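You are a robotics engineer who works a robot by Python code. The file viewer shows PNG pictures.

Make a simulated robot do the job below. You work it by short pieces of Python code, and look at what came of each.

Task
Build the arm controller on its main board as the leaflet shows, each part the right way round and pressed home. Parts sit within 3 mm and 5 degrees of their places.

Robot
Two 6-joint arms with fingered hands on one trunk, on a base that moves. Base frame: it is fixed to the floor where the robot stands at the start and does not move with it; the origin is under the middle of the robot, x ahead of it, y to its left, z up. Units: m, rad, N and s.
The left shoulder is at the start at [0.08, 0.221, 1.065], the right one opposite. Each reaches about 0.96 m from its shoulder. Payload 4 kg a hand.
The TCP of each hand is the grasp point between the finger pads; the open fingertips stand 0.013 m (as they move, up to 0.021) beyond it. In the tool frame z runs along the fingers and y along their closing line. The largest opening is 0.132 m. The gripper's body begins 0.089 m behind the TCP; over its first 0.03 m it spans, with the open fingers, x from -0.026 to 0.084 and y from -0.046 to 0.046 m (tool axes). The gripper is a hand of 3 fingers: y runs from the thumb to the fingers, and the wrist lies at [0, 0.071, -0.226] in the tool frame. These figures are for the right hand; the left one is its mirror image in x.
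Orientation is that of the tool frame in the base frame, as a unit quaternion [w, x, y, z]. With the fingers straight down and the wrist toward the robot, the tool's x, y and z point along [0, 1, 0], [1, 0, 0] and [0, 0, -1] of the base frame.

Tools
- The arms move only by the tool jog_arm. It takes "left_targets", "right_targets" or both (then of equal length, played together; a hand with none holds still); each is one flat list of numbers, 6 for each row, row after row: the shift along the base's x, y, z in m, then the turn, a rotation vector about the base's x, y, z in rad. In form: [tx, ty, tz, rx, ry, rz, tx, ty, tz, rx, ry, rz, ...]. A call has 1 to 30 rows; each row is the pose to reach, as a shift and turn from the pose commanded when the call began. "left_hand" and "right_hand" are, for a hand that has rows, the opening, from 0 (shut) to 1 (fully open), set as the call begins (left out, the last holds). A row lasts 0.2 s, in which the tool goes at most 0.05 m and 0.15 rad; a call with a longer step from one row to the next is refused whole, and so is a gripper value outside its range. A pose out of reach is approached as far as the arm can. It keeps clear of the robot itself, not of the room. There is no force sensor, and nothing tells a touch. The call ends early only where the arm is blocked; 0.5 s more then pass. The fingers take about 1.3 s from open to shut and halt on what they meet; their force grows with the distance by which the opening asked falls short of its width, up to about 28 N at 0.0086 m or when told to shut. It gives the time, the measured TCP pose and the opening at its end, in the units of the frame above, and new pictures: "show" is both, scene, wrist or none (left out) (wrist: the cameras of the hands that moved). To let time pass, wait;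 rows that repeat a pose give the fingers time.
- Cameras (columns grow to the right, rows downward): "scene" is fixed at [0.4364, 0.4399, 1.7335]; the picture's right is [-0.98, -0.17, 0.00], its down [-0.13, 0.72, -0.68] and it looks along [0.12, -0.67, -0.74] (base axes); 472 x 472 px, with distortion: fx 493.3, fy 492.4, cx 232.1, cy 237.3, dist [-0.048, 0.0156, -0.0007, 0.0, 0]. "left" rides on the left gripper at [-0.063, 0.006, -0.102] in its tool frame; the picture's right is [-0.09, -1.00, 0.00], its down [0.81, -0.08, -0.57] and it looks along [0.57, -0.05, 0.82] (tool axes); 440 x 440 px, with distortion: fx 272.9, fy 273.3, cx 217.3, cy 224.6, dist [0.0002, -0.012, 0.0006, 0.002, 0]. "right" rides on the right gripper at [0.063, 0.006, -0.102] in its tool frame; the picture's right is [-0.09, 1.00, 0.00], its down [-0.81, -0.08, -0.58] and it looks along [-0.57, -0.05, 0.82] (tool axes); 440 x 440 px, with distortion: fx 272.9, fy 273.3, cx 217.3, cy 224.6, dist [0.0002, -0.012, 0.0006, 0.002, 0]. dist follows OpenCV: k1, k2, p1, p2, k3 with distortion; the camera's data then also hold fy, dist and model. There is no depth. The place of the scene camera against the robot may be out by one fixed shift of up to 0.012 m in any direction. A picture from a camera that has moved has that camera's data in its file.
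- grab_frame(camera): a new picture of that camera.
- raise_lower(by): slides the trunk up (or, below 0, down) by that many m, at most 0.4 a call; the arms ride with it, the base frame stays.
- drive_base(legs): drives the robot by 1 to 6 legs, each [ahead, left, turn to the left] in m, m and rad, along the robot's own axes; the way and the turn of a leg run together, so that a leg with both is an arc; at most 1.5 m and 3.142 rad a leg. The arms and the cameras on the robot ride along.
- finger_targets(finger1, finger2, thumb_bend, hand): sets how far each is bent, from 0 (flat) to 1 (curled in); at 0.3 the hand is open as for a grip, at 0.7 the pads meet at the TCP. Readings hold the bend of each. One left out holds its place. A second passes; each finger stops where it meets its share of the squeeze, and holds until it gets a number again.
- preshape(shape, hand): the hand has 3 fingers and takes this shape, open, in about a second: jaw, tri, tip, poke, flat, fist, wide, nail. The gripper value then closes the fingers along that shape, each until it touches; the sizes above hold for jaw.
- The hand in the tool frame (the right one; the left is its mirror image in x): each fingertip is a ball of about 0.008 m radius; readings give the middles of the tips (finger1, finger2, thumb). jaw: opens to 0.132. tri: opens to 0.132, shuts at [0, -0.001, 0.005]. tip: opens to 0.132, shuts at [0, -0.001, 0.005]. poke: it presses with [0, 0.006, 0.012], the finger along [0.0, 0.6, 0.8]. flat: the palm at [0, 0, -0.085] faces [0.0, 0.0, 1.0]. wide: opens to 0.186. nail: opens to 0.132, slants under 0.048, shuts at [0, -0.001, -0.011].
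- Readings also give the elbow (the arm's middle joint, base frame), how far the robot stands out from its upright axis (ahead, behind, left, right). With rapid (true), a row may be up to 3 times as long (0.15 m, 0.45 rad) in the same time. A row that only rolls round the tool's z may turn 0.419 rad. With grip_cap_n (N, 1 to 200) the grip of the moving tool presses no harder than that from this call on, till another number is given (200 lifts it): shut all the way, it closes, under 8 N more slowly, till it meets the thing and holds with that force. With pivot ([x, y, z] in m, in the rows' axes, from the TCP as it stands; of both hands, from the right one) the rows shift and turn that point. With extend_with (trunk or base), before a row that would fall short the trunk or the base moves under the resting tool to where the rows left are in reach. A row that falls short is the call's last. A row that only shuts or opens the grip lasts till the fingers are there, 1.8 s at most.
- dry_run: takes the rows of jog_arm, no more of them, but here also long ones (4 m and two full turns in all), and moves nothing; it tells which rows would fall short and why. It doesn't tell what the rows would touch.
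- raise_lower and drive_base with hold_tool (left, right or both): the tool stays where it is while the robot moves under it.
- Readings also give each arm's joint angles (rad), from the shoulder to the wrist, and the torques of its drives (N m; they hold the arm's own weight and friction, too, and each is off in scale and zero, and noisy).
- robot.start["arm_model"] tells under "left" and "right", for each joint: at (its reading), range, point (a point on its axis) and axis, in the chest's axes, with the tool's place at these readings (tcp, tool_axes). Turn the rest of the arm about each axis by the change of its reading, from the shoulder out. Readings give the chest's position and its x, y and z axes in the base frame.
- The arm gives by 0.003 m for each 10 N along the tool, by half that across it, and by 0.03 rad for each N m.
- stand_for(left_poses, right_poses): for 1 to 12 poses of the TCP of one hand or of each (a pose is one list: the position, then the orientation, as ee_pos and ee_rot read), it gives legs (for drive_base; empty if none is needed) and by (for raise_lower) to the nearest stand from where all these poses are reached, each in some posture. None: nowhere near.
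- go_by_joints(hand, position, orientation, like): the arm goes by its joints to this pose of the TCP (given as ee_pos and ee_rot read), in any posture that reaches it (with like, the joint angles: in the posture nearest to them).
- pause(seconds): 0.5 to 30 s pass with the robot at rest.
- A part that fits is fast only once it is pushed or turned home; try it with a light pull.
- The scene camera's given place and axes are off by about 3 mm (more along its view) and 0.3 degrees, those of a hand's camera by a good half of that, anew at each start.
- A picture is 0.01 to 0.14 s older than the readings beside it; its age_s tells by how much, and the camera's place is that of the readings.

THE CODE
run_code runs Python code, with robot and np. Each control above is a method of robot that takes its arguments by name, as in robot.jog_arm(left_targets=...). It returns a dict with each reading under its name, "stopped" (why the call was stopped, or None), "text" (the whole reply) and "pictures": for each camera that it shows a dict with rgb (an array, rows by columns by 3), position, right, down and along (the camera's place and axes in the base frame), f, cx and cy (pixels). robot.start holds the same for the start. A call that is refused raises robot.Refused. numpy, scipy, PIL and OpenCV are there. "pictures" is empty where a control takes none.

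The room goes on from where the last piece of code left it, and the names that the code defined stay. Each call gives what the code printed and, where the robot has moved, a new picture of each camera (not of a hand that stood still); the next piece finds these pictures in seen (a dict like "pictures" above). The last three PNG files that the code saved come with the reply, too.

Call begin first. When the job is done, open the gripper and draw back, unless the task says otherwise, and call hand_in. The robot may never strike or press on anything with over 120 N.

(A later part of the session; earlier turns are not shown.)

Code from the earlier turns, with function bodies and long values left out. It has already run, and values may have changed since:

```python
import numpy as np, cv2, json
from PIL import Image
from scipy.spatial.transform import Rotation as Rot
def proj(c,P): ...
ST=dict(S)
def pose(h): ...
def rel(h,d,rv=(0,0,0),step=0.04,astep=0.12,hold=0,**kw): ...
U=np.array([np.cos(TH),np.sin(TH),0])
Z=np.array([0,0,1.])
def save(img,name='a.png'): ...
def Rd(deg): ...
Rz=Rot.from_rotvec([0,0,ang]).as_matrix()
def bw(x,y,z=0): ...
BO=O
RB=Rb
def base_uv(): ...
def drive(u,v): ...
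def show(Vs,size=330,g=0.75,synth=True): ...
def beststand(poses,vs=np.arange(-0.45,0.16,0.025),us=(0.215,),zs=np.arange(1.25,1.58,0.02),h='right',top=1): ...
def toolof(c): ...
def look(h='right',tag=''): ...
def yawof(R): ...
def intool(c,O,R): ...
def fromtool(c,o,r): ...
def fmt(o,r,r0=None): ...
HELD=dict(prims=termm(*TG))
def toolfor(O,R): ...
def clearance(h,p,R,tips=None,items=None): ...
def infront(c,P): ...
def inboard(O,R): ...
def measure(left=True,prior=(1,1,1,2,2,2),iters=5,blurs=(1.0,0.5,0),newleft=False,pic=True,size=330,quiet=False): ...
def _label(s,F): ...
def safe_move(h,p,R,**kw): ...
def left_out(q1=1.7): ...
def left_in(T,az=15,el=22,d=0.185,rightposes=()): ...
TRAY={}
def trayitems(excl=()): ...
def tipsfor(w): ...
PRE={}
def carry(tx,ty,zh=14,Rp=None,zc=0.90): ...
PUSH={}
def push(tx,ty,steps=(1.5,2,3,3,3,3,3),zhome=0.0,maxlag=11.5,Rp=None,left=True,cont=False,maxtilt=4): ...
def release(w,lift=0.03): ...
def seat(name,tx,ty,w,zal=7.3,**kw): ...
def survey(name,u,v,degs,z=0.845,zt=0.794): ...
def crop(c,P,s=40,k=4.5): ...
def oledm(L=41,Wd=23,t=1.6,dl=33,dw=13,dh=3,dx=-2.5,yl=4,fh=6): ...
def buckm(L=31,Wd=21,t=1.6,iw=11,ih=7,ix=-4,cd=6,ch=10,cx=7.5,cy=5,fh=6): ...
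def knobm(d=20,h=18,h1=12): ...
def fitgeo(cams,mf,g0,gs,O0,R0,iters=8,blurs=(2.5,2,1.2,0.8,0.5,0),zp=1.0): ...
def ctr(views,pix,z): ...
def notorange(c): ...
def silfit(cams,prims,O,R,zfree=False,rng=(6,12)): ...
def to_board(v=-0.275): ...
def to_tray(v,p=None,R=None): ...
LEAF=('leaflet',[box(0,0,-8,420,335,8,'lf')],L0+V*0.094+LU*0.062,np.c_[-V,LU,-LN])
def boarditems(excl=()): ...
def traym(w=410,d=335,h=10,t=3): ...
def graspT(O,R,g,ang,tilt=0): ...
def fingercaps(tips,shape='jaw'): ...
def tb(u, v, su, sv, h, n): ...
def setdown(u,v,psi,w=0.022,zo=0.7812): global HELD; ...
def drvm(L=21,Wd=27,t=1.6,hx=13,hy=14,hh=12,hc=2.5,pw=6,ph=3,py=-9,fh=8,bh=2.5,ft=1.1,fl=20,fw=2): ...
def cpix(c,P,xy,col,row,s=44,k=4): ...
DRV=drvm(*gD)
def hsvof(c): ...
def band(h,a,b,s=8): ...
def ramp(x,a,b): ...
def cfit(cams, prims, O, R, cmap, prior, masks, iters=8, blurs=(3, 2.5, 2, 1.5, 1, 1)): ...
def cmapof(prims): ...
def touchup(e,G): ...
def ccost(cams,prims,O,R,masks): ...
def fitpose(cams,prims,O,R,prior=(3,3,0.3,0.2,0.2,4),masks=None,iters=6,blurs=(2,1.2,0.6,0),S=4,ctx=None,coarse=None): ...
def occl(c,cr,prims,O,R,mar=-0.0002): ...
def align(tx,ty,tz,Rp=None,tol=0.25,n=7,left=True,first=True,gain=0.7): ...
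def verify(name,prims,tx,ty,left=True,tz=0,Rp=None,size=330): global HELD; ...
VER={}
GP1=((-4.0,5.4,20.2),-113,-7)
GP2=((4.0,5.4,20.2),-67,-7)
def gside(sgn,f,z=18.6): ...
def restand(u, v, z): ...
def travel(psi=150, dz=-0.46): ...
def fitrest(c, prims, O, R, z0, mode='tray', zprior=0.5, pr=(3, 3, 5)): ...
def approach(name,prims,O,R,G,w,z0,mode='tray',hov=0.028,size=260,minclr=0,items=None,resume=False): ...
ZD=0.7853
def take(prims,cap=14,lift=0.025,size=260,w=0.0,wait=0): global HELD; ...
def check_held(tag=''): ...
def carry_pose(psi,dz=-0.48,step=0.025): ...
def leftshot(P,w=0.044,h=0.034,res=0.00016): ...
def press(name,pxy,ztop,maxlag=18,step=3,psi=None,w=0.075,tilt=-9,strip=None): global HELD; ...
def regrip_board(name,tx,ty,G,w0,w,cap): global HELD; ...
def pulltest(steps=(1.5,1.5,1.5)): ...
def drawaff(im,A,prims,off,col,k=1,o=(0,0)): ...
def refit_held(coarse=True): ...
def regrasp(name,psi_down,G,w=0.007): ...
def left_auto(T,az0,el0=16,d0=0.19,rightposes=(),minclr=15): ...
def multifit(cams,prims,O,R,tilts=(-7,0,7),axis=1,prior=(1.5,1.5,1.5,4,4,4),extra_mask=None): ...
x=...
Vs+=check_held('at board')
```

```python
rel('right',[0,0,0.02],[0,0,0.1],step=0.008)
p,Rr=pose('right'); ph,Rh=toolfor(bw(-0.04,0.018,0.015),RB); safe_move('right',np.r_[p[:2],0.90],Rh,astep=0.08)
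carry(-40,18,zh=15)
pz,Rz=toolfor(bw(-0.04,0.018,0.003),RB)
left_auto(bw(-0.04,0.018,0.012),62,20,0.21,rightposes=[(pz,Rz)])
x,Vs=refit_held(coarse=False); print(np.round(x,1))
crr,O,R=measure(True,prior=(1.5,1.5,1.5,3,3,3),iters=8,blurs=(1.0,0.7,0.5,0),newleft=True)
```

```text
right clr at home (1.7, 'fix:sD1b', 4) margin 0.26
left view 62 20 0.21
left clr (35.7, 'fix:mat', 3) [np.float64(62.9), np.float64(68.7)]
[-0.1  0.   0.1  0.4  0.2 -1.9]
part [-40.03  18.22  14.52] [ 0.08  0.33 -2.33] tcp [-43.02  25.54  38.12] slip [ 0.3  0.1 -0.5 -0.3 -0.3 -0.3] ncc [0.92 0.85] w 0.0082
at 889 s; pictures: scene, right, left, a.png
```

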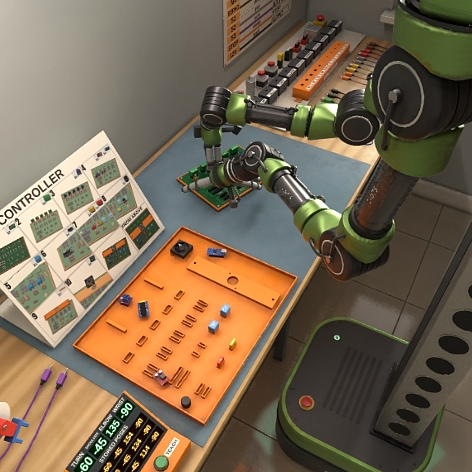

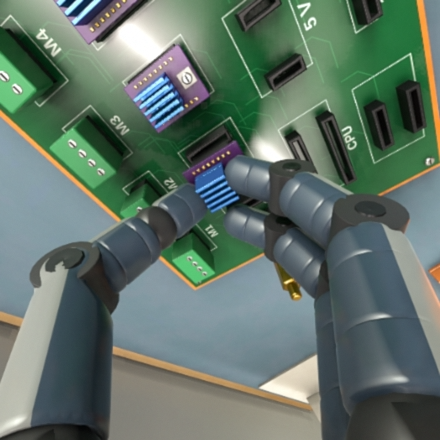

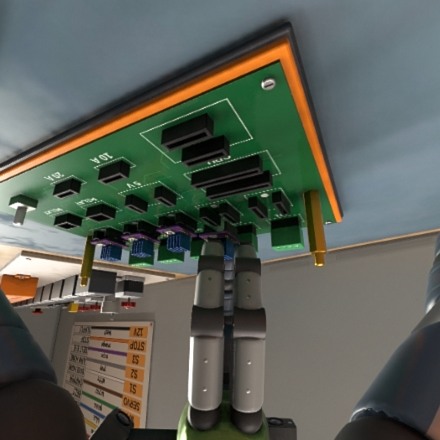

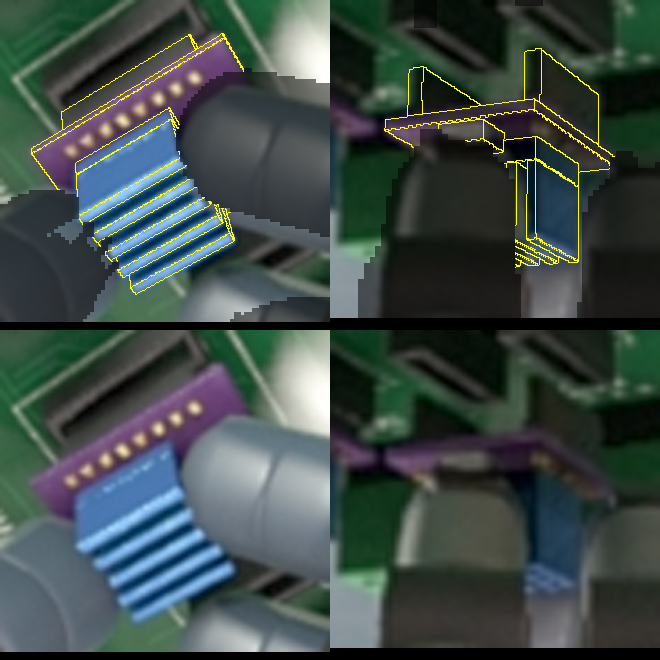

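```python
ok=align(-40,18,10.5,first=False,n=6); print(ok)
if ok: print(push(-40,18,steps=(2,2,2,1.5,2,2),zhome=3.3,maxlag=3.5))
```

```text
part [-40.05  18.36  14.44] [ 0.43  0.28 -2.56] tcp [-43.02  25.54  38.11] slip [ 0.1 -0.1 -0.1 -0.3 -0.2 -0.2] ncc [0.92 0.86] w 0.0082
part [-40.4   18.27  10.85] [-0.06  0.34  0.07] tcp [-43.76  25.51  34.31] slip [ 0.   0.1  0.1  0.4 -0.2  0.1] ncc [0.91 0.85] w 0.0082
part [-40.59  17.16  11.16] [-0.6   0.27  0.31] tcp [-44.01  24.61  34.53] slip [-0.2  0.1  0.1  0.3  0.5  0.2] ncc [0.92 0.85] w 0.0082
part [-40.17  17.42  10.28] [-0.74  0.64  0.47] tcp [-43.44  24.94  33.66] slip [ 0.1  0.2 -0.   0.4 -0.2  0.2] ncc [0.92 0.85] w 0.0082
part [-40.06  18.74  11.12] [-0.34  0.04  0.64] tcp [-43.47  26.01  34.76] slip [ 0.1  0.1 -0.2  0.2  0.2  0.2] ncc [0.9  0.85] w 0.0082
part [-40.25  17.92  10.35] [-0.16 -0.44  0.44] tcp [-43.81  25.12  34.03] slip [-0.  -0.1 -0.  -0.5  0.1 -0.2] ncc [0.92 0.85] w 0.0082
True
  push part [-40.3   17.47   8.7 ] [ 0.2 -0.7  0.3] tcp z 32.4 lag 0.3 w 0.0082 tq 12.82 6.28
  push part [-39.68  17.88   7.26] [ 0.5 -0.7  0.1] tcp z 31.0 lag 1.0 w 0.0082 tq 12.79 5.51
  push part [-39.81  18.18   4.7 ] [ 0.2 -1.  -0.1] tcp z 28.4 lag 0.4 w 0.0082 tq 13.01 5.61
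  push part [-39.93  18.13   3.66] [-0.1 -0.5 -0.1] tcp z 27.4 lag 0.9 w 0.0082 tq 12.97 5.44
  push part [-40.13  17.8    3.1 ] [-0.4  0.5  0.1] tcp z 26.2 lag 1.6 w 0.0081 tq 13.19 5.4
  push part [-40.4   17.69   2.89] [-0.8  0.8  0.2] tcp z 25.6 lag 3.1 w 0.0082 tq 11.96 4.48
False
at 899 s; pictures: scene, right, a.png
```

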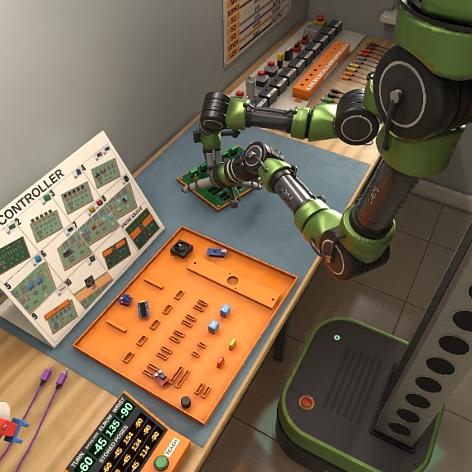

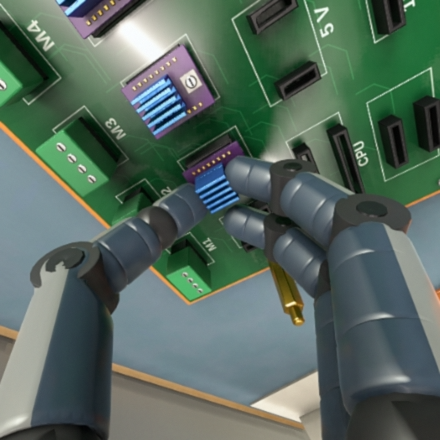

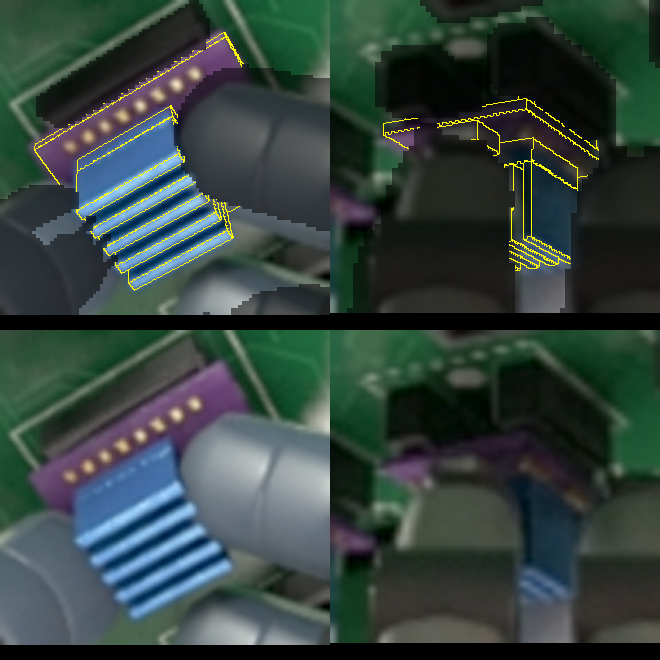

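```python
release(0.0165); b,a=verify('D2',DRV,-40,18,tz=3.3)
press('D2',np.array([-40,19.5]),26,maxlag=12)
b,a=verify('D2',DRV,-40,18,tz=3.3)
```

```text
D2 seat [-39.84  17.89   3.45] [ 0.32  0.24 -0.26] ncc [0.91 0.84]
press clr (13.3, 'fix:sD1a', 13) 15.8
  press lag/dz/torque 2.5/1.0/9.1 4.7/0.2/7.1 7.4/-0.2/5.5 9.7/-0.8/4.2 12.4/-1.1/2.8
D2 seat [-39.89  17.87   3.42] [ 0.35  0.32 -0.33] ncc [0.89 0.83]
at 914 s; pictures: scene, right, a.png
```

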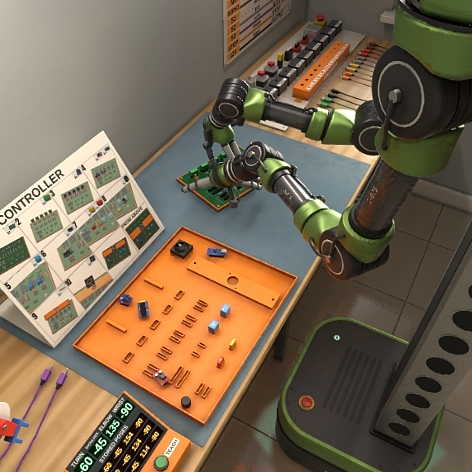

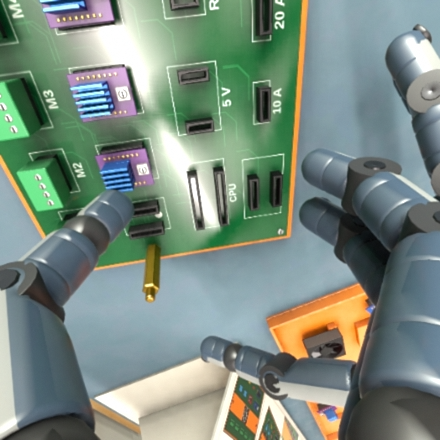

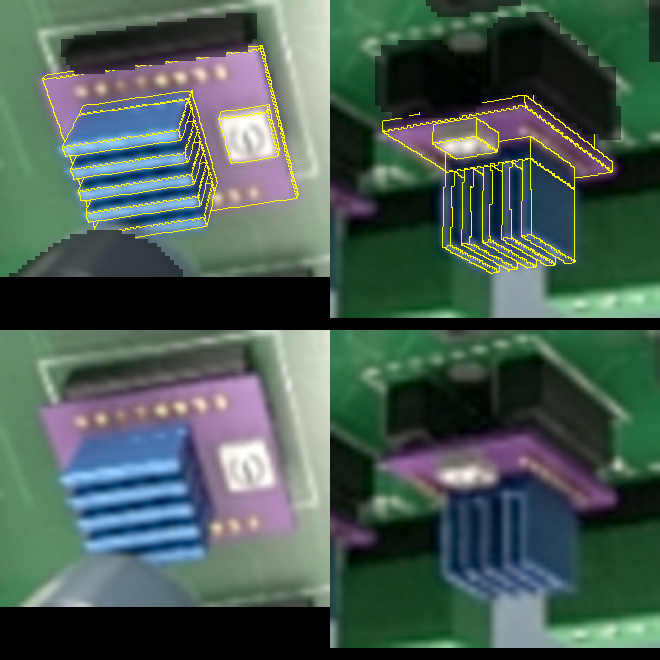

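```python
prims,O,R=TRAY['dv1']; G=gside(1,2); pg,Rg=graspT(O,R,*G); print(yawof(Rg)%360, clearance('right',pg,Rg,tips=tipsfor(0.018),items=trayitems(['dv1'])))
for v in (0.0,0.05,0.1,0.15): print(v,beststand([(pg,Rg),(pg+Z*0.08,Rg)],[v],[0.215],[1.5]))
p,Rr=pose('right'); safe_move('right',np.r_[p[:2],0.90],Rr); left_out(); travel(130)
restand(0.215,0.12,1.5); print(base_uv(),ST['chest position'])
```

```text
124.29361116202041 (3.2, 'oled:pcb', 0)
0.0 [array([-9.   ,  0.215,  0.   ,  1.5  ])]
0.05 [array([0.043, 0.215, 0.05 , 1.5  ])]
0.1 [array([0.363, 0.215, 0.1  , 1.5  ])]
0.15 [array([0.523, 0.215, 0.15 , 1.5  ])]
base (array([0.2167, 0.1243]), -0.328)
(array([0.2167, 0.1243]), -0.328) [0.2471, 0.0485, 1.498]
at 930 s; pictures: scene, right, left
```

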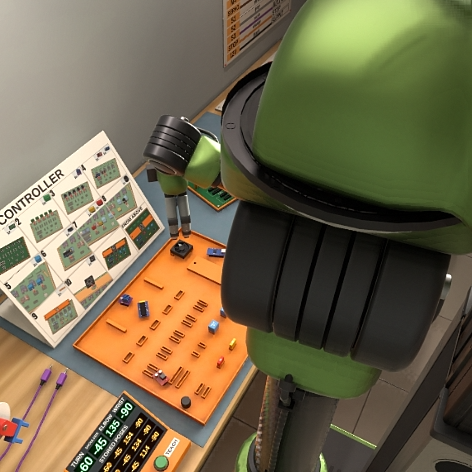

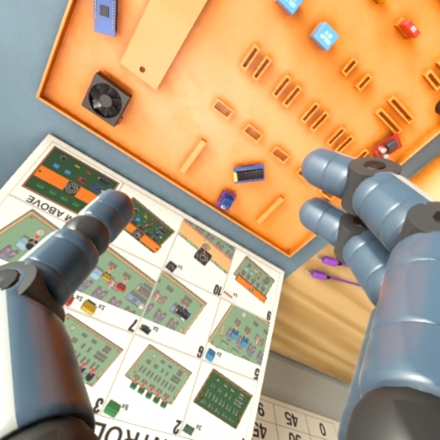

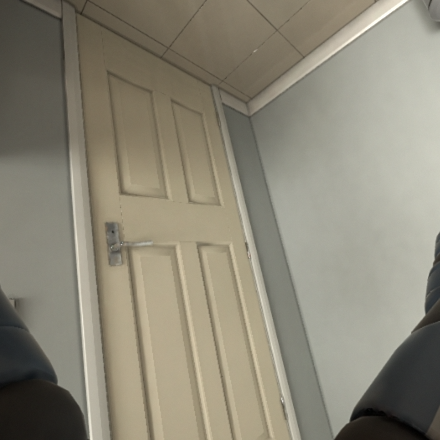

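```python
print(clearance('right',pg,Rg,tips=tipsfor(0.018),items=[LEAF]))
e=approach('dv1',prims,O,R,G,0.018,ZD,'tray')
```

```text
(43.1, 'leaflet:lf', 13)
hover shift [1.1 0.3 1. ] 1.1 fine [-0.4  0.   1.   0.   0.  -0.9]
clr (4.6, 'oled:pcb', 4)
grasp err (tool) [-0.05 -0.37  2.84] at [0.7968 0.0821 0.7851] 192.2 fine [ 0.  -0.1 -0.2  0.   0.  -0.9]
grasp err (tool) [0.55 0.15 0.15] at [0.7964 0.0815 0.7853] 192.0 fine [-0.1 -0.1 -0.   0.   0.  -1.2]
at 937 s; pictures: scene, right, a.png
```

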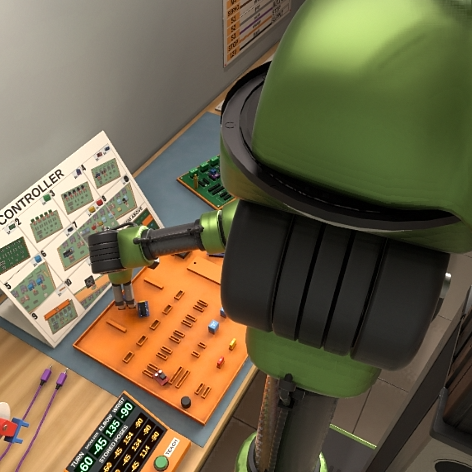

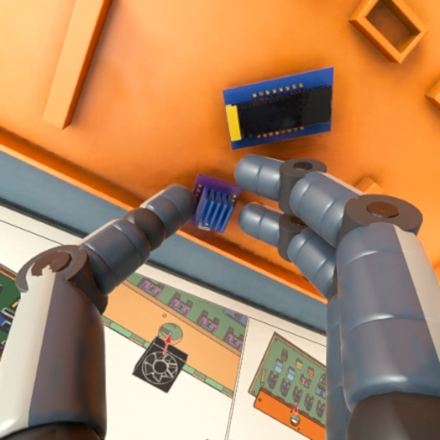

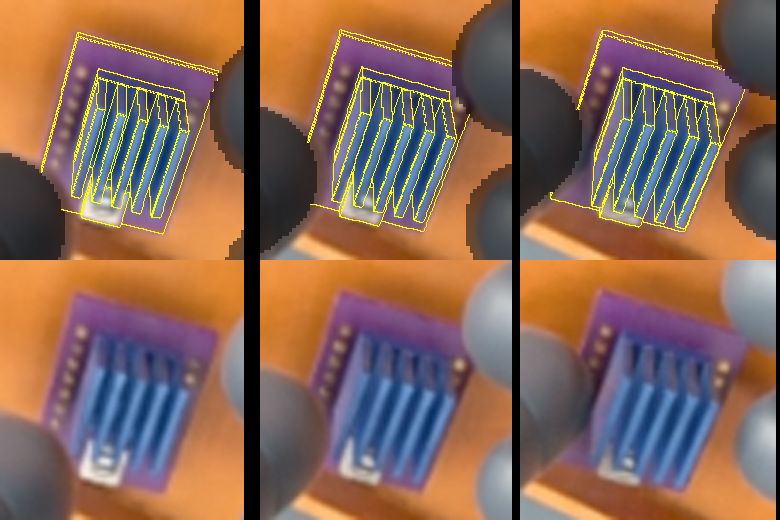

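```python
take(prims,cap=10,lift=0.02,w=0.006,wait=2)
```

```text
w 0.009 0.0086 tips [[0.0121, 0.0076, 0.0032], [-0.0115, 0.0137, 0.0051], [0.0, -0.0107, 0.0034]] before o [-8.21 -2.27 23.21] after o [-9.39  1.87 24.64] rot [-6.02 -1.22  3.26]
after wait [ 0.9  0.1 -1.   0.2 -0.7  0.2] 0.0068 [[0.0121, 0.0084, 0.0053], [-0.0115, 0.0137, 0.0051], [0.0, -0.0107, 0.0034]]
at 942 s; pictures: scene, right, a.png
```

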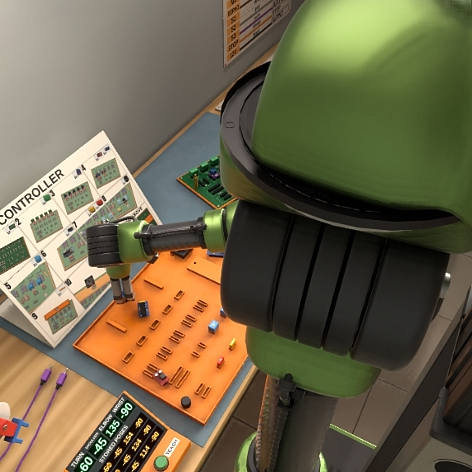

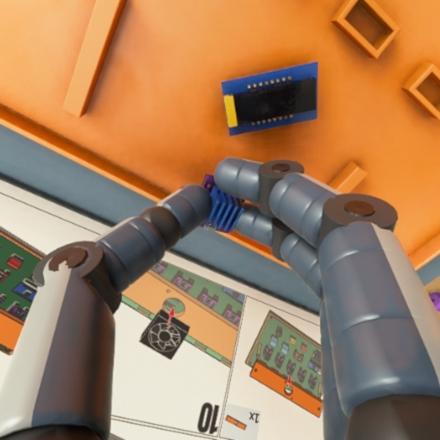

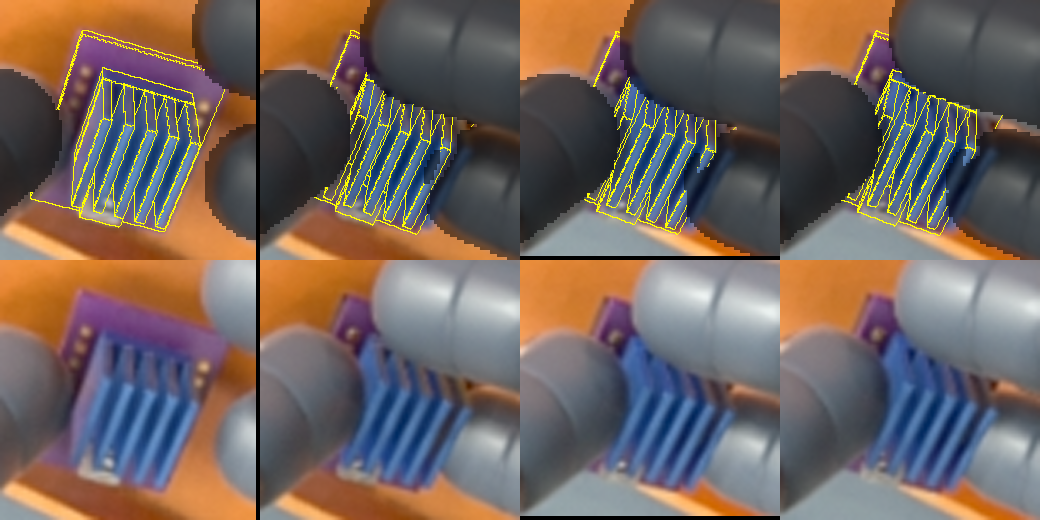

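```python
def refit_multi(axis=1,tilts=(-8,0,8),frompre=False):
    c=look(); O,R=fromtool(c,*( (PRE['o'],PRE['r']) if frompre else (HELD['o'],HELD['r'])))
    O,R,Vs=multifit([c],HELD['prims'],O,R,tilts=tilts,axis=axis); HELD['o'],HELD['r']=intool(c,O,R); print(fmt(HELD['o'],HELD['r'],PRE['r'])); return Vs
Vs=refit_multi(frompre=True)
rel('right',Z*0.07-U*0.05,step=0.012); carry_pose(135)
restand(0.215,-0.275,1.42); Vs+=refit_multi(); save(show(Vs,300))
```

```text
multi [(10.8, 297), (10.6, 264), (9.5, 208)]
o [-7.52 -2.91 23.01] rot [6.17 0.98 3.32]
base (array([ 0.2162, -0.278 ]), -0.32)
multi [(15.5, 245), (11.7, 161), (16.2, 165)]
o [-7.8  -2.51 22.97] rot [4.88 0.09 4.4 ]
at 950 s; pictures: scene, right, left, a.png
```

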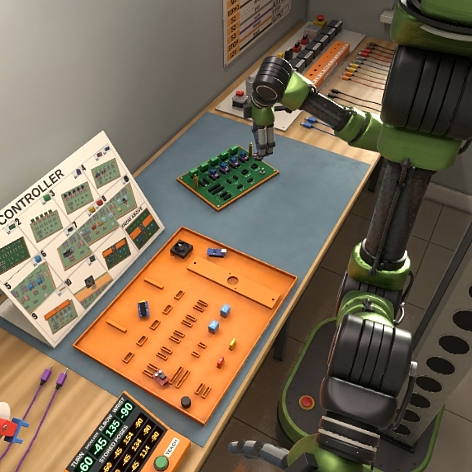

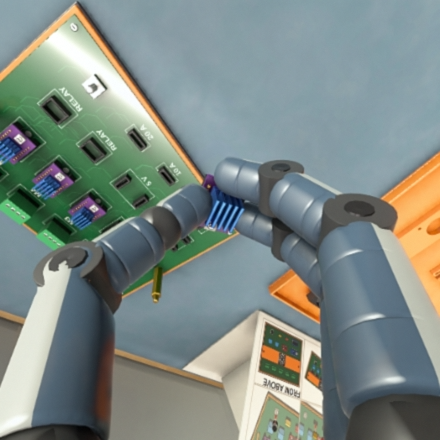

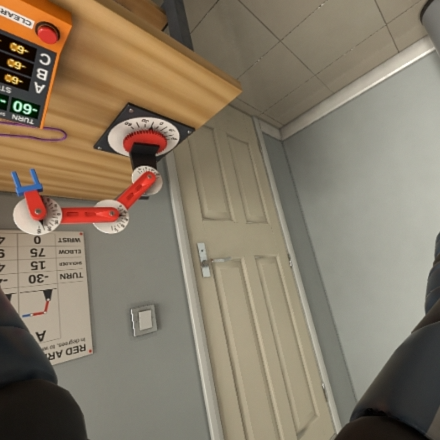

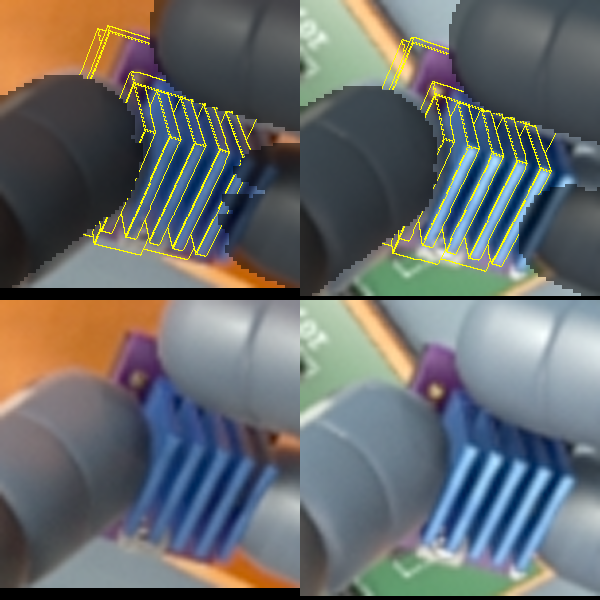

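```python
HELD['o']=HELD['o']+np.array([-0.001,0.0025,0])
regrasp('dv1',202,GP2)
```

```text
setdown [np.float64(7.2), np.float64(4.0), np.float64(1.7), np.float64(0.7)]
on mat [ 0.6194 -0.2545  0.7835] -94.20112640242272
psi 108.7988735975773 (0.0, array([-0.73,  0.09,  0.  ,  1.74, -0.59, -2.01, -1.37]))
hover shift [ 0.3  1.1 -0.2] 0.2 fine [ 0.4 -0.2 -0.2  0.   0.  -0.3]
clr (44.2, 'tray:wall', 6)
grasp err (tool) [-0.48 -0.26  2.94] at [ 0.6205 -0.2536  0.7831] -94.1 fine [ 0.2 -0.  -0.1  0.   0.   0.7]
grasp err (tool) [-0.18 -0.47 -0.01] at [ 0.6208 -0.2538  0.7832] -94.2 fine [ 0.1 -0.   0.   0.   0.   0.4]
w 0.0089 0.0082 tips [[0.0122, 0.0103, 0.0043], [-0.0112, 0.013, 0.005], [-0.0001, -0.0133, 0.004]] before o [-6.    0.14 24.94] after o [-6.42  2.9  24.31] rot [-0.47  0.33  3.18]
after wait [ 0.1  0.2 -0.2 -1.4  0.3 -0.4] 0.0076 [[0.0121, 0.009, 0.0043], [-0.012, 0.0132, 0.0053], [0.0005, -0.011, 0.0041]]
at 973 s; pictures: scene, right, a.png
```

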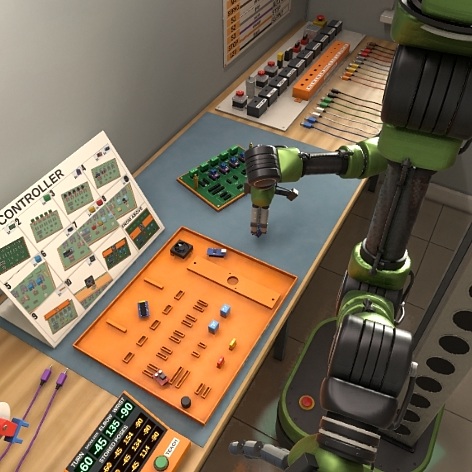

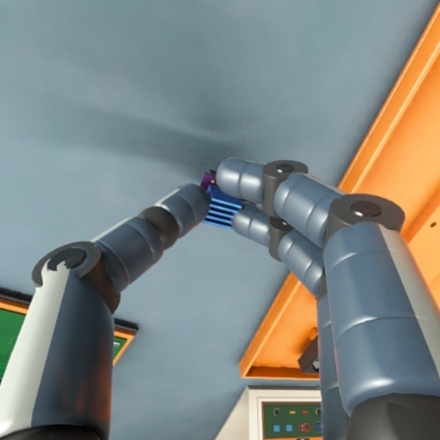

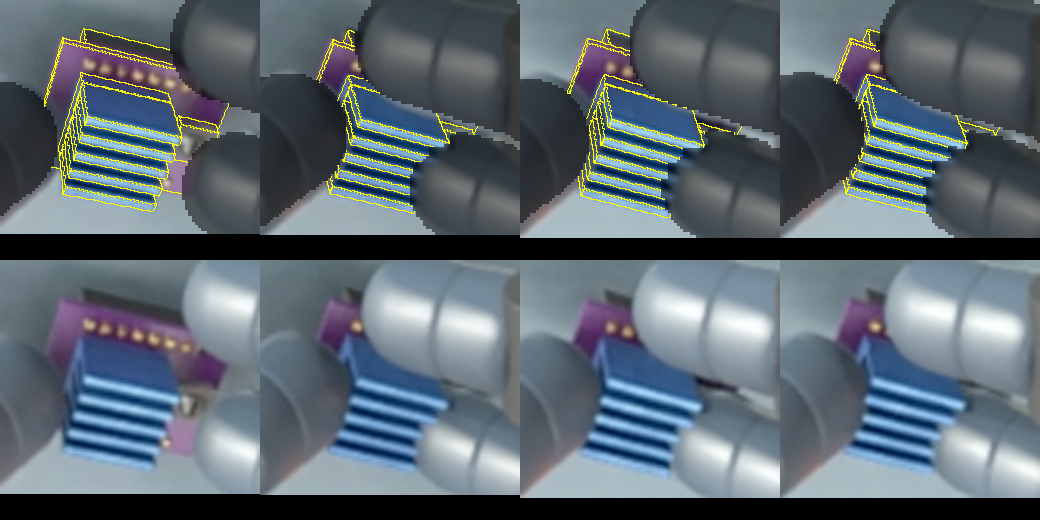

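```python
rel('right',[0,0,0.02],[0,0,0.12],step=0.008)
pz,Rz=toolfor(bw(-0.08,0.018,0.003),RB); print(yawof(Rz)%360,clearance('right',pz,Rz))
for v in (-0.275,-0.32,-0.36,-0.40,-0.45): print(v,beststand([(pz,Rz),(pz+Z*0.08,Rz)],[v],[0.215],[1.42]),beststand([(pz,Rz),(pz+Z*0.08,Rz)],[v],[0.215],[1.48]))
```

```text
187.7767459050159 (3.0, 'T1:body', 10)
-0.275 [array([-0.038,  0.215, -0.275,  1.42 ])] [array([-0.031,  0.215, -0.275,  1.48 ])]
-0.32 [array([ 0.047,  0.215, -0.32 ,  1.42 ])] [array([ 0.064,  0.215, -0.32 ,  1.48 ])]
-0.36 [array([ 0.121,  0.215, -0.36 ,  1.42 ])] [array([ 0.147,  0.215, -0.36 ,  1.48 ])]
-0.4 [array([ 0.195,  0.215, -0.4  ,  1.42 ])] [array([ 0.127,  0.215, -0.4  ,  1.48 ])]
-0.45 [array([ 0.287,  0.215, -0.45 ,  1.42 ])] [array([-9.   ,  0.215, -0.45 ,  1.48 ])]
at 975 s; pictures: scene, right
```

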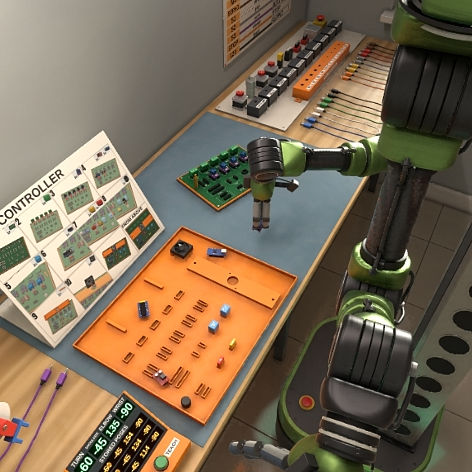

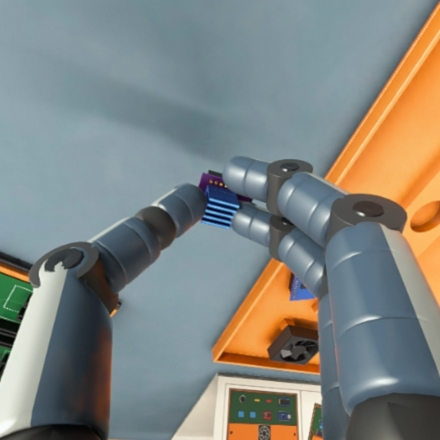

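```python
p,Rr=pose('right'); safe_move('right',np.r_[p[:2],0.90],Rd(150)@Rot.from_rotvec([np.radians(-6),0,0]).as_matrix(),astep=0.08)
drive(0.215,-0.40)
carry(-80,18,zh=16)
pz,Rz=toolfor(bw(-0.08,0.018,0.003),RB)
left_auto(bw(-0.08,0.018,0.012),62,20,0.21,rightposes=[(pz,Rz)])
x,Vs=refit_held(coarse=False); print(np.round(x,1))
crr,O,R=measure(True,prior=(1.5,1.5,1.5,3,3,3),iters=8,blurs=(1.0,0.7,0.5,0),newleft=True)
```

```text
base (array([ 0.2131, -0.3998]), -0.328)
right clr at home (-0.2, 'T1:body', 10) margin 0.24
left view 62 20 0.21
left clr (35.7, 'fix:mat', 3) [np.float64(85.0), np.float64(84.8)]
[ 0.3  0.1 -0.2  1.3  0.5 -0.1]
part [-84.04  18.11  15.13] [-3.48  1.41  0.9 ] tcp [-80.15  27.36  38.8 ] slip [-0.4  0.3  0.2  1.4  1.3  1. ] ncc [0.82 0.81] w 0.0071
at 991 s; pictures: scene, right, left, a.png
```

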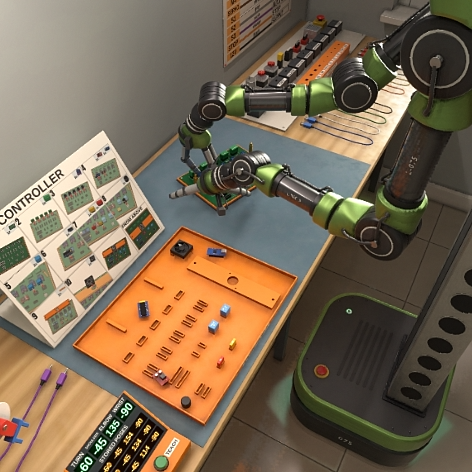

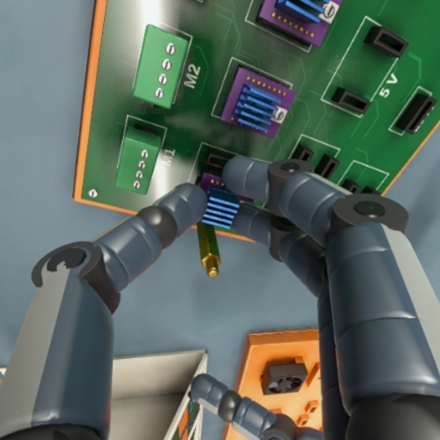

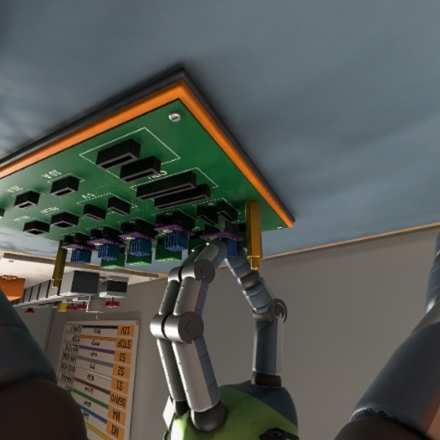

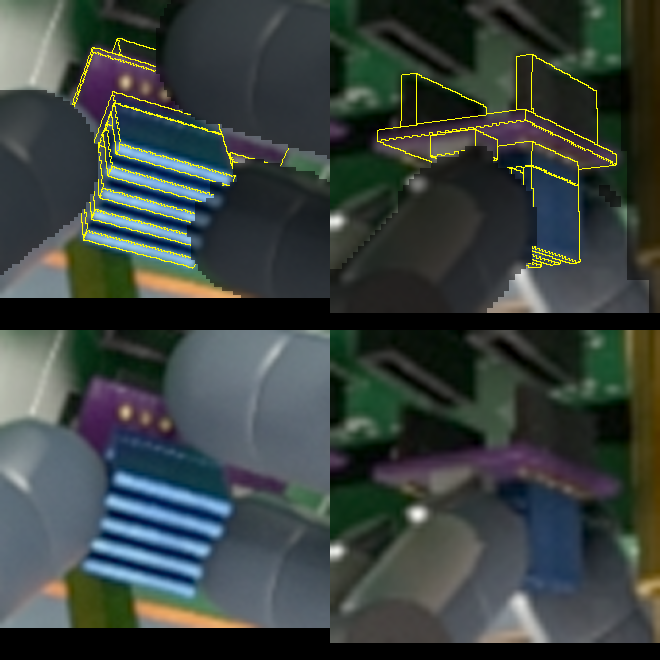

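```python
ok=align(-80,18,10.5,first=False,n=7); print(ok)
pz,Rz=toolfor(bw(-0.08,0.018,0.003),RB); print(clearance('right',pz,Rz))
```

```text
part [-84.01  17.9   15.22] [-4.24  1.44  1.35] tcp [-80.14  27.36  38.81] slip [-0.2  0.1  0.1  0.5  0.6  0.5] ncc [0.83 0.81] w 0.0071
part [-78.84  18.06  10.2 ] [-0.75 -0.43  0.09] tcp [-75.59  25.86  34.34] slip [-0.2 -0.1  0.1  0.   0.6  0.2] ncc [0.73 0.78] w 0.0071
part [-80.59  18.43  11.15] [ 0.08 -0.08  0.13] tcp [-77.12  25.91  35.53] slip [ 0.   0.1 -0.1  0.1  0.   0. ] ncc [0.8 0.8] w 0.0071
part [-79.77  17.62  10.45] [-0.34 -0.48  0.21] tcp [-76.59  25.24  34.58] slip [-0.1 -0.2  0.2 -0.2  0.2  0. ] ncc [0.8  0.81] w 0.0071
part [-79.6   17.62  10.67] [-0.6  -0.65  0.33] tcp [-76.61  25.3   34.54] slip [-0.1 -0.1  0.2 -0.   0.3  0.1] ncc [0.79 0.81] w 0.0071
part [-79.62  17.8    9.83] [-0.63 -0.61  0.18] tcp [-76.64  25.47  33.62] slip [-0.  -0.1  0.1 -0.1  0.  -0.1] ncc [0.75 0.81] w 0.0071
part [-80.64  18.95  11.83] [ 0.09 -0.39  0.19] tcp [-77.36  26.45  36.08] slip [ 0.1  0.3 -0.4  0.  -0.2  0. ] ncc [0.78 0.81] w 0.0071
False
(3.6, 'D2:fin1', 0)
at 998 s; pictures: scene, right, a.png
```

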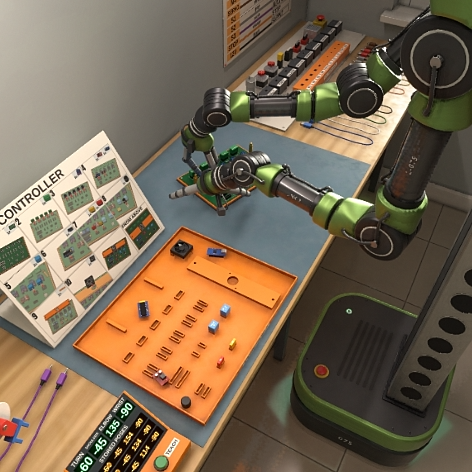

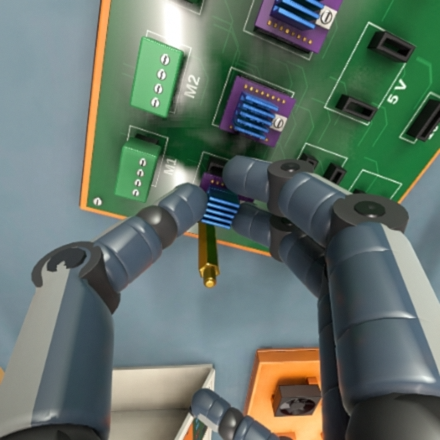

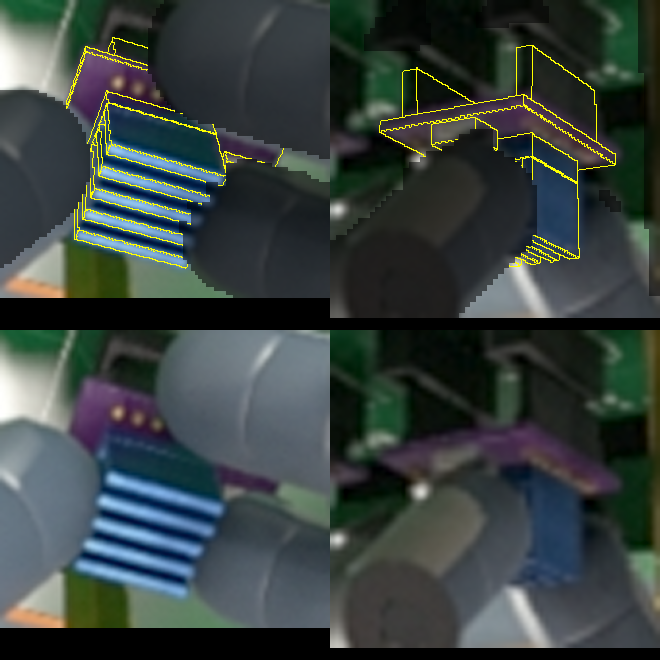

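```python
rel('right',RB@np.array([0.35,-0.55,-1.8])*1e-3,step=0.002,hold=3)
crr,O,R=measure(True,iters=4,blurs=(0.7,0)); b,a=inboard(O,R)
if np.abs(b[:2]-[-80,18]).max()<0.45: print(push(-80,18,steps=(2,2,2,1.5,2,2),zhome=3.3,maxlag=3.5))
```

```text
part [-79.74  18.04   8.91] [-0.8  -0.48  0.4 ] tcp [-76.69  25.81  32.76] slip [-0.1 -0.2  0.3  0.2  0.3  0.2] ncc [0.75 0.81] w 0.0071
  push part [-79.86  18.54   8.14] [-0.1 -1.3  0.1] tcp z 32.3 lag 1.5 w 0.0071 tq 14.85 5.47
  push part [-79.73  17.84   5.35] [-0.3 -2.8 -0.2] tcp z 29.5 lag 0.7 w 0.0071 tq 14.49 6.09
  push part [-79.58  17.9    4.06] [ 0.2 -1.8 -0.2] tcp z 28.1 lag 1.3 w 0.0071 tq 14.91 5.16
  push part [-79.65  17.91   3.2 ] [ 0.4 -1.4 -0.5] tcp z 26.9 lag 1.7 w 0.0071 tq 14.62 4.72
  push part [-79.88  18.32   3.15] [ 1.1 -0.5 -0.8] tcp z 26.4 lag 3.2 w 0.007 tq 13.44 4.38
  push part [-79.87  18.3    2.94] [ 0.9 -0.3 -0.7] tcp z 25.7 lag 4.4 w 0.0085 tq 11.63 3.07
False
at 1002 s; pictures: scene, right, a.png
```

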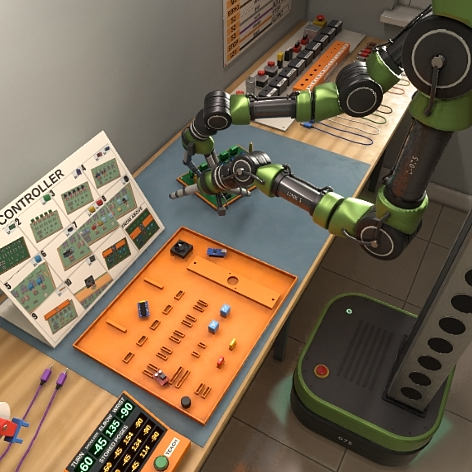

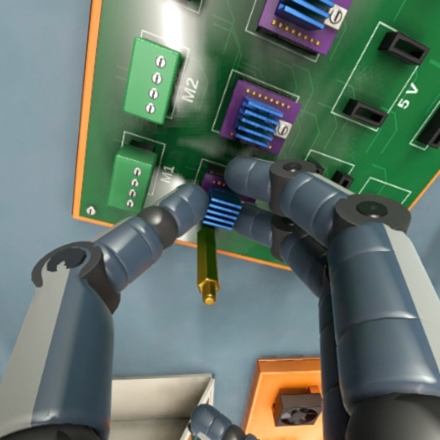

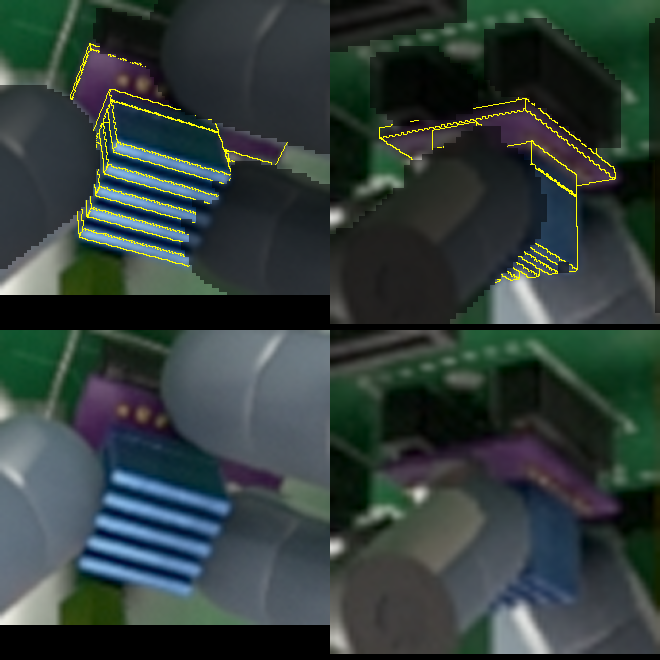

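```python
print(push(-80,18,steps=(2,2),zhome=3.3,maxlag=8,cont=True))
```

```text
push part [-79.99  18.51   3.41] [ 1.4  0.2 -0.8] tcp z 26.3 lag 7.1 w 0.0083 tq 10.39 2.92
True
at 1003 s; pictures: scene, a.png
```

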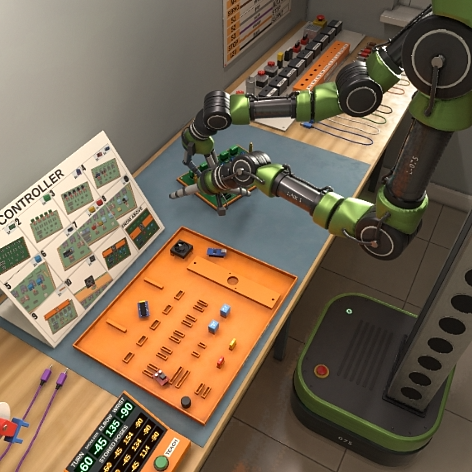

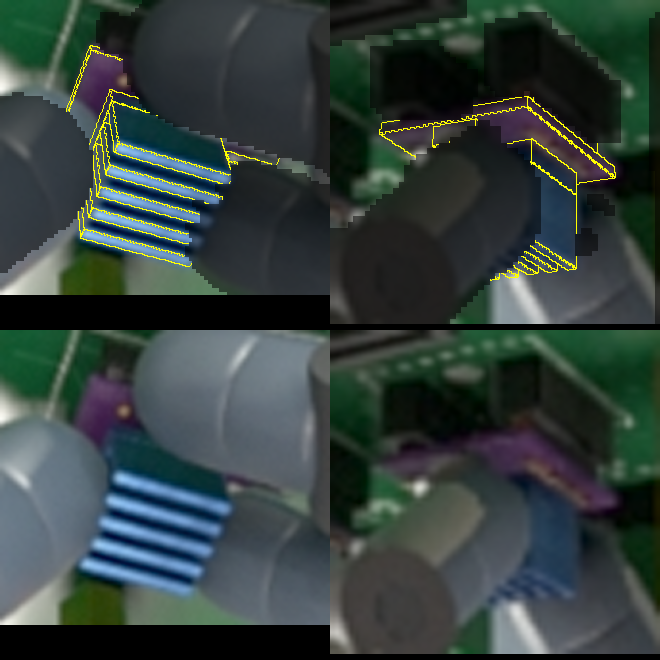

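```python
def pull2(zhome,n=8,first=None,left=True,Rp=None):
    log=[]
    for k in range(n):
        d=(PUSH['lag']-1.5 if first is None else first) if k==0 else 1.0
        r=rel('right',[0,0,d*1e-3],step=0.002,hold=2); PUSH['cmd']+=d
        crr,O,R=measure(left,iters=4,blurs=(0.7,0),quiet=True); b,a=inboard(O,R if Rp is None else R@Rp.T); tz=(RB.T@(toolof(crr)[0]-BO))[2]*1000; PUSH['lag']=tz-PUSH['cmd']
        print('  pull part',np.round(b,2),np.round(a,1),'tcp z %.1f lag %.1f'%(tz,PUSH['lag']),'w',ST['right_grip_width'],'tq',r['right_joint torques'][1],r['right_joint torques'][3])
        if b[2]>zhome+1.0 or PUSH['lag']<-4.2: break
pull2(3.3)
```

```text
pull part [-79.93  18.1    3.55] [ 0.7  0.3 -0.6] tcp z 26.6 lag 1.7 w 0.0074 tq 13.79 5.79
  pull part [-79.88  18.19   3.59] [ 0.6  0.2 -0.4] tcp z 26.9 lag 1.0 w 0.0071 tq 15.12 5.67
  pull part [-79.97  18.55   4.52] [ 0.9 -2.  -0.7] tcp z 28.1 lag 1.2 w 0.0076 tq 16.12 6.3
at 1008 s; pictures: scene, a.png
```

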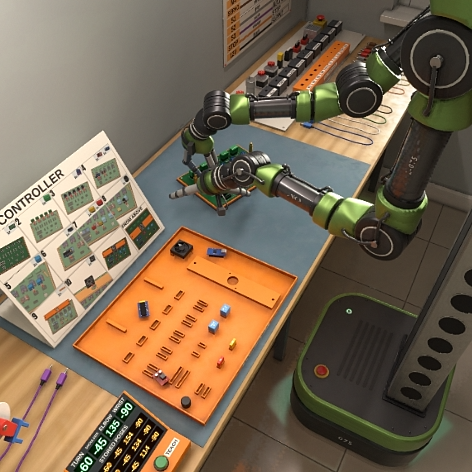

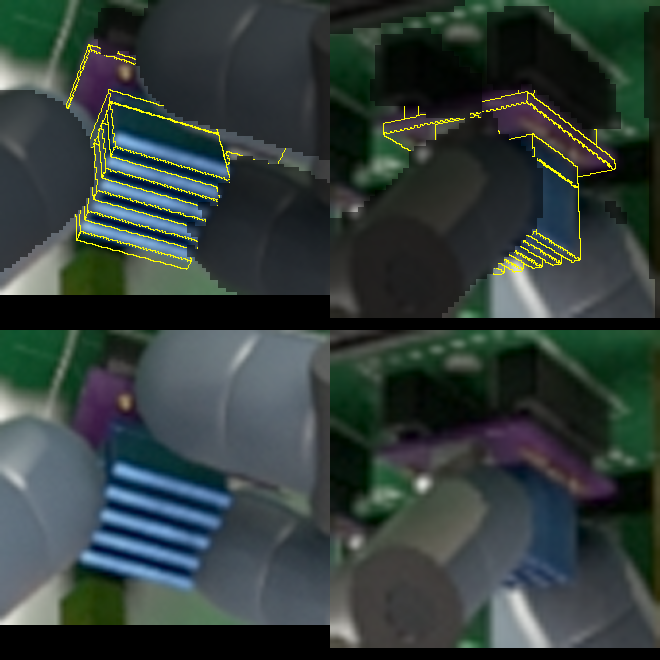

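```python
r=rel('right',[0,0,-0.005],step=0.002,hold=2); PUSH['lag']=4.5
release(0.0165); b,a=verify('D1',DRV,-80,18,tz=3.3)
```

```text
D1 seat [-79.91  18.01   3.39] [ 0.08  0.23 -0.3 ] ncc [0.81 0.8 ]
at 1012 s; pictures: scene, right, a.png
```

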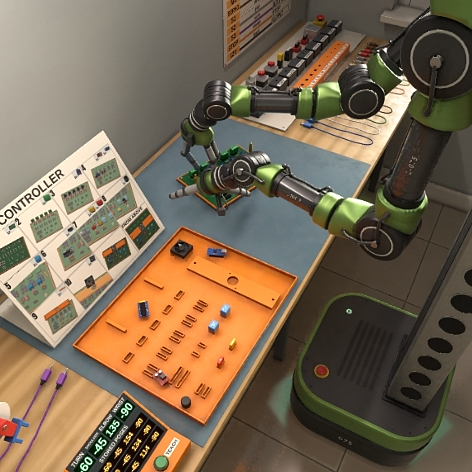

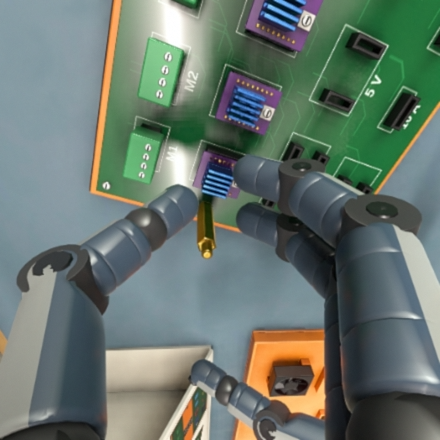

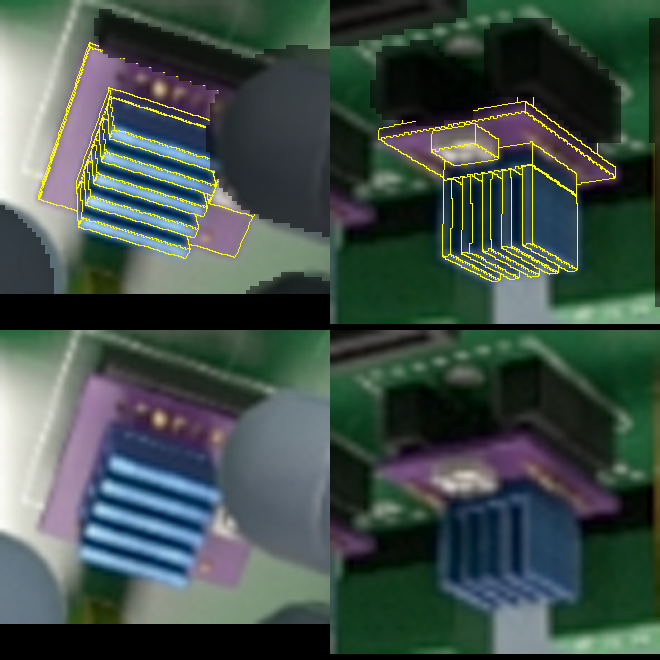

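```python
cl=VER['cams'][1]
px=proj(cl,bw(-0.06,0.012,0.008)[None])[0]; print(px)
im=cl['rgb'].astype(float); x0,y0=int(px[0]-50),int(px[1]-25)
c_=im[y0:y0+60,x0:x0+100][::-1,::-1]; c_=np.clip(c_/90,0,1)**0.6*255
Image.fromarray(cv2.resize(c_.astype(np.uint8),None,fx=11,fy=11,interpolation=cv2.INTER_CUBIC)).save('b.png')
```

```text
[190.5091 220.8305]
at 1012 s; pictures: b.png
```

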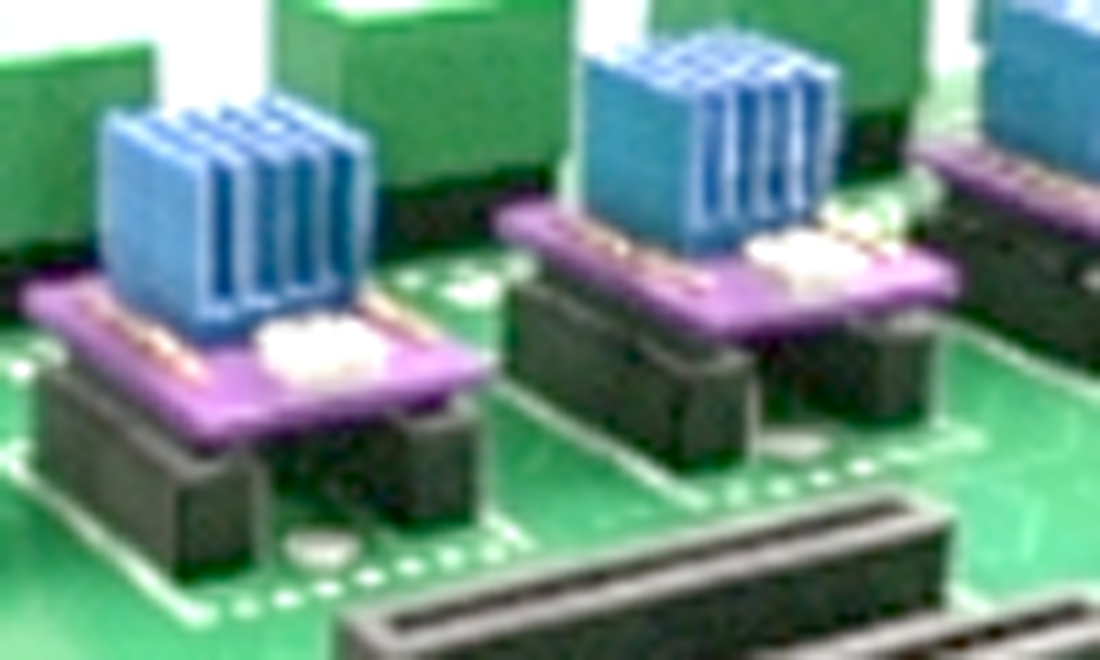

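```python
press('D1',np.array([-80,19.5]),26,maxlag=14)
b,a=verify('D1',DRV,-80,18,tz=3.3)
```

```text
press clr (13.3, 'fix:sD0a', 13) 14.0
  press lag/dz/torque 1.6/0.6/12.2 4.2/0.2/9.9 6.3/-0.7/9.1 8.9/-1.1/7.4 12.0/-0.9/5.6 13.9/-2.1/4.7
D1 seat [-80.24  17.96   3.41] [0.49 1.27 0.02] ncc [0.91 0.8 ]
at 1024 s; pictures: scene, right, a.png
```

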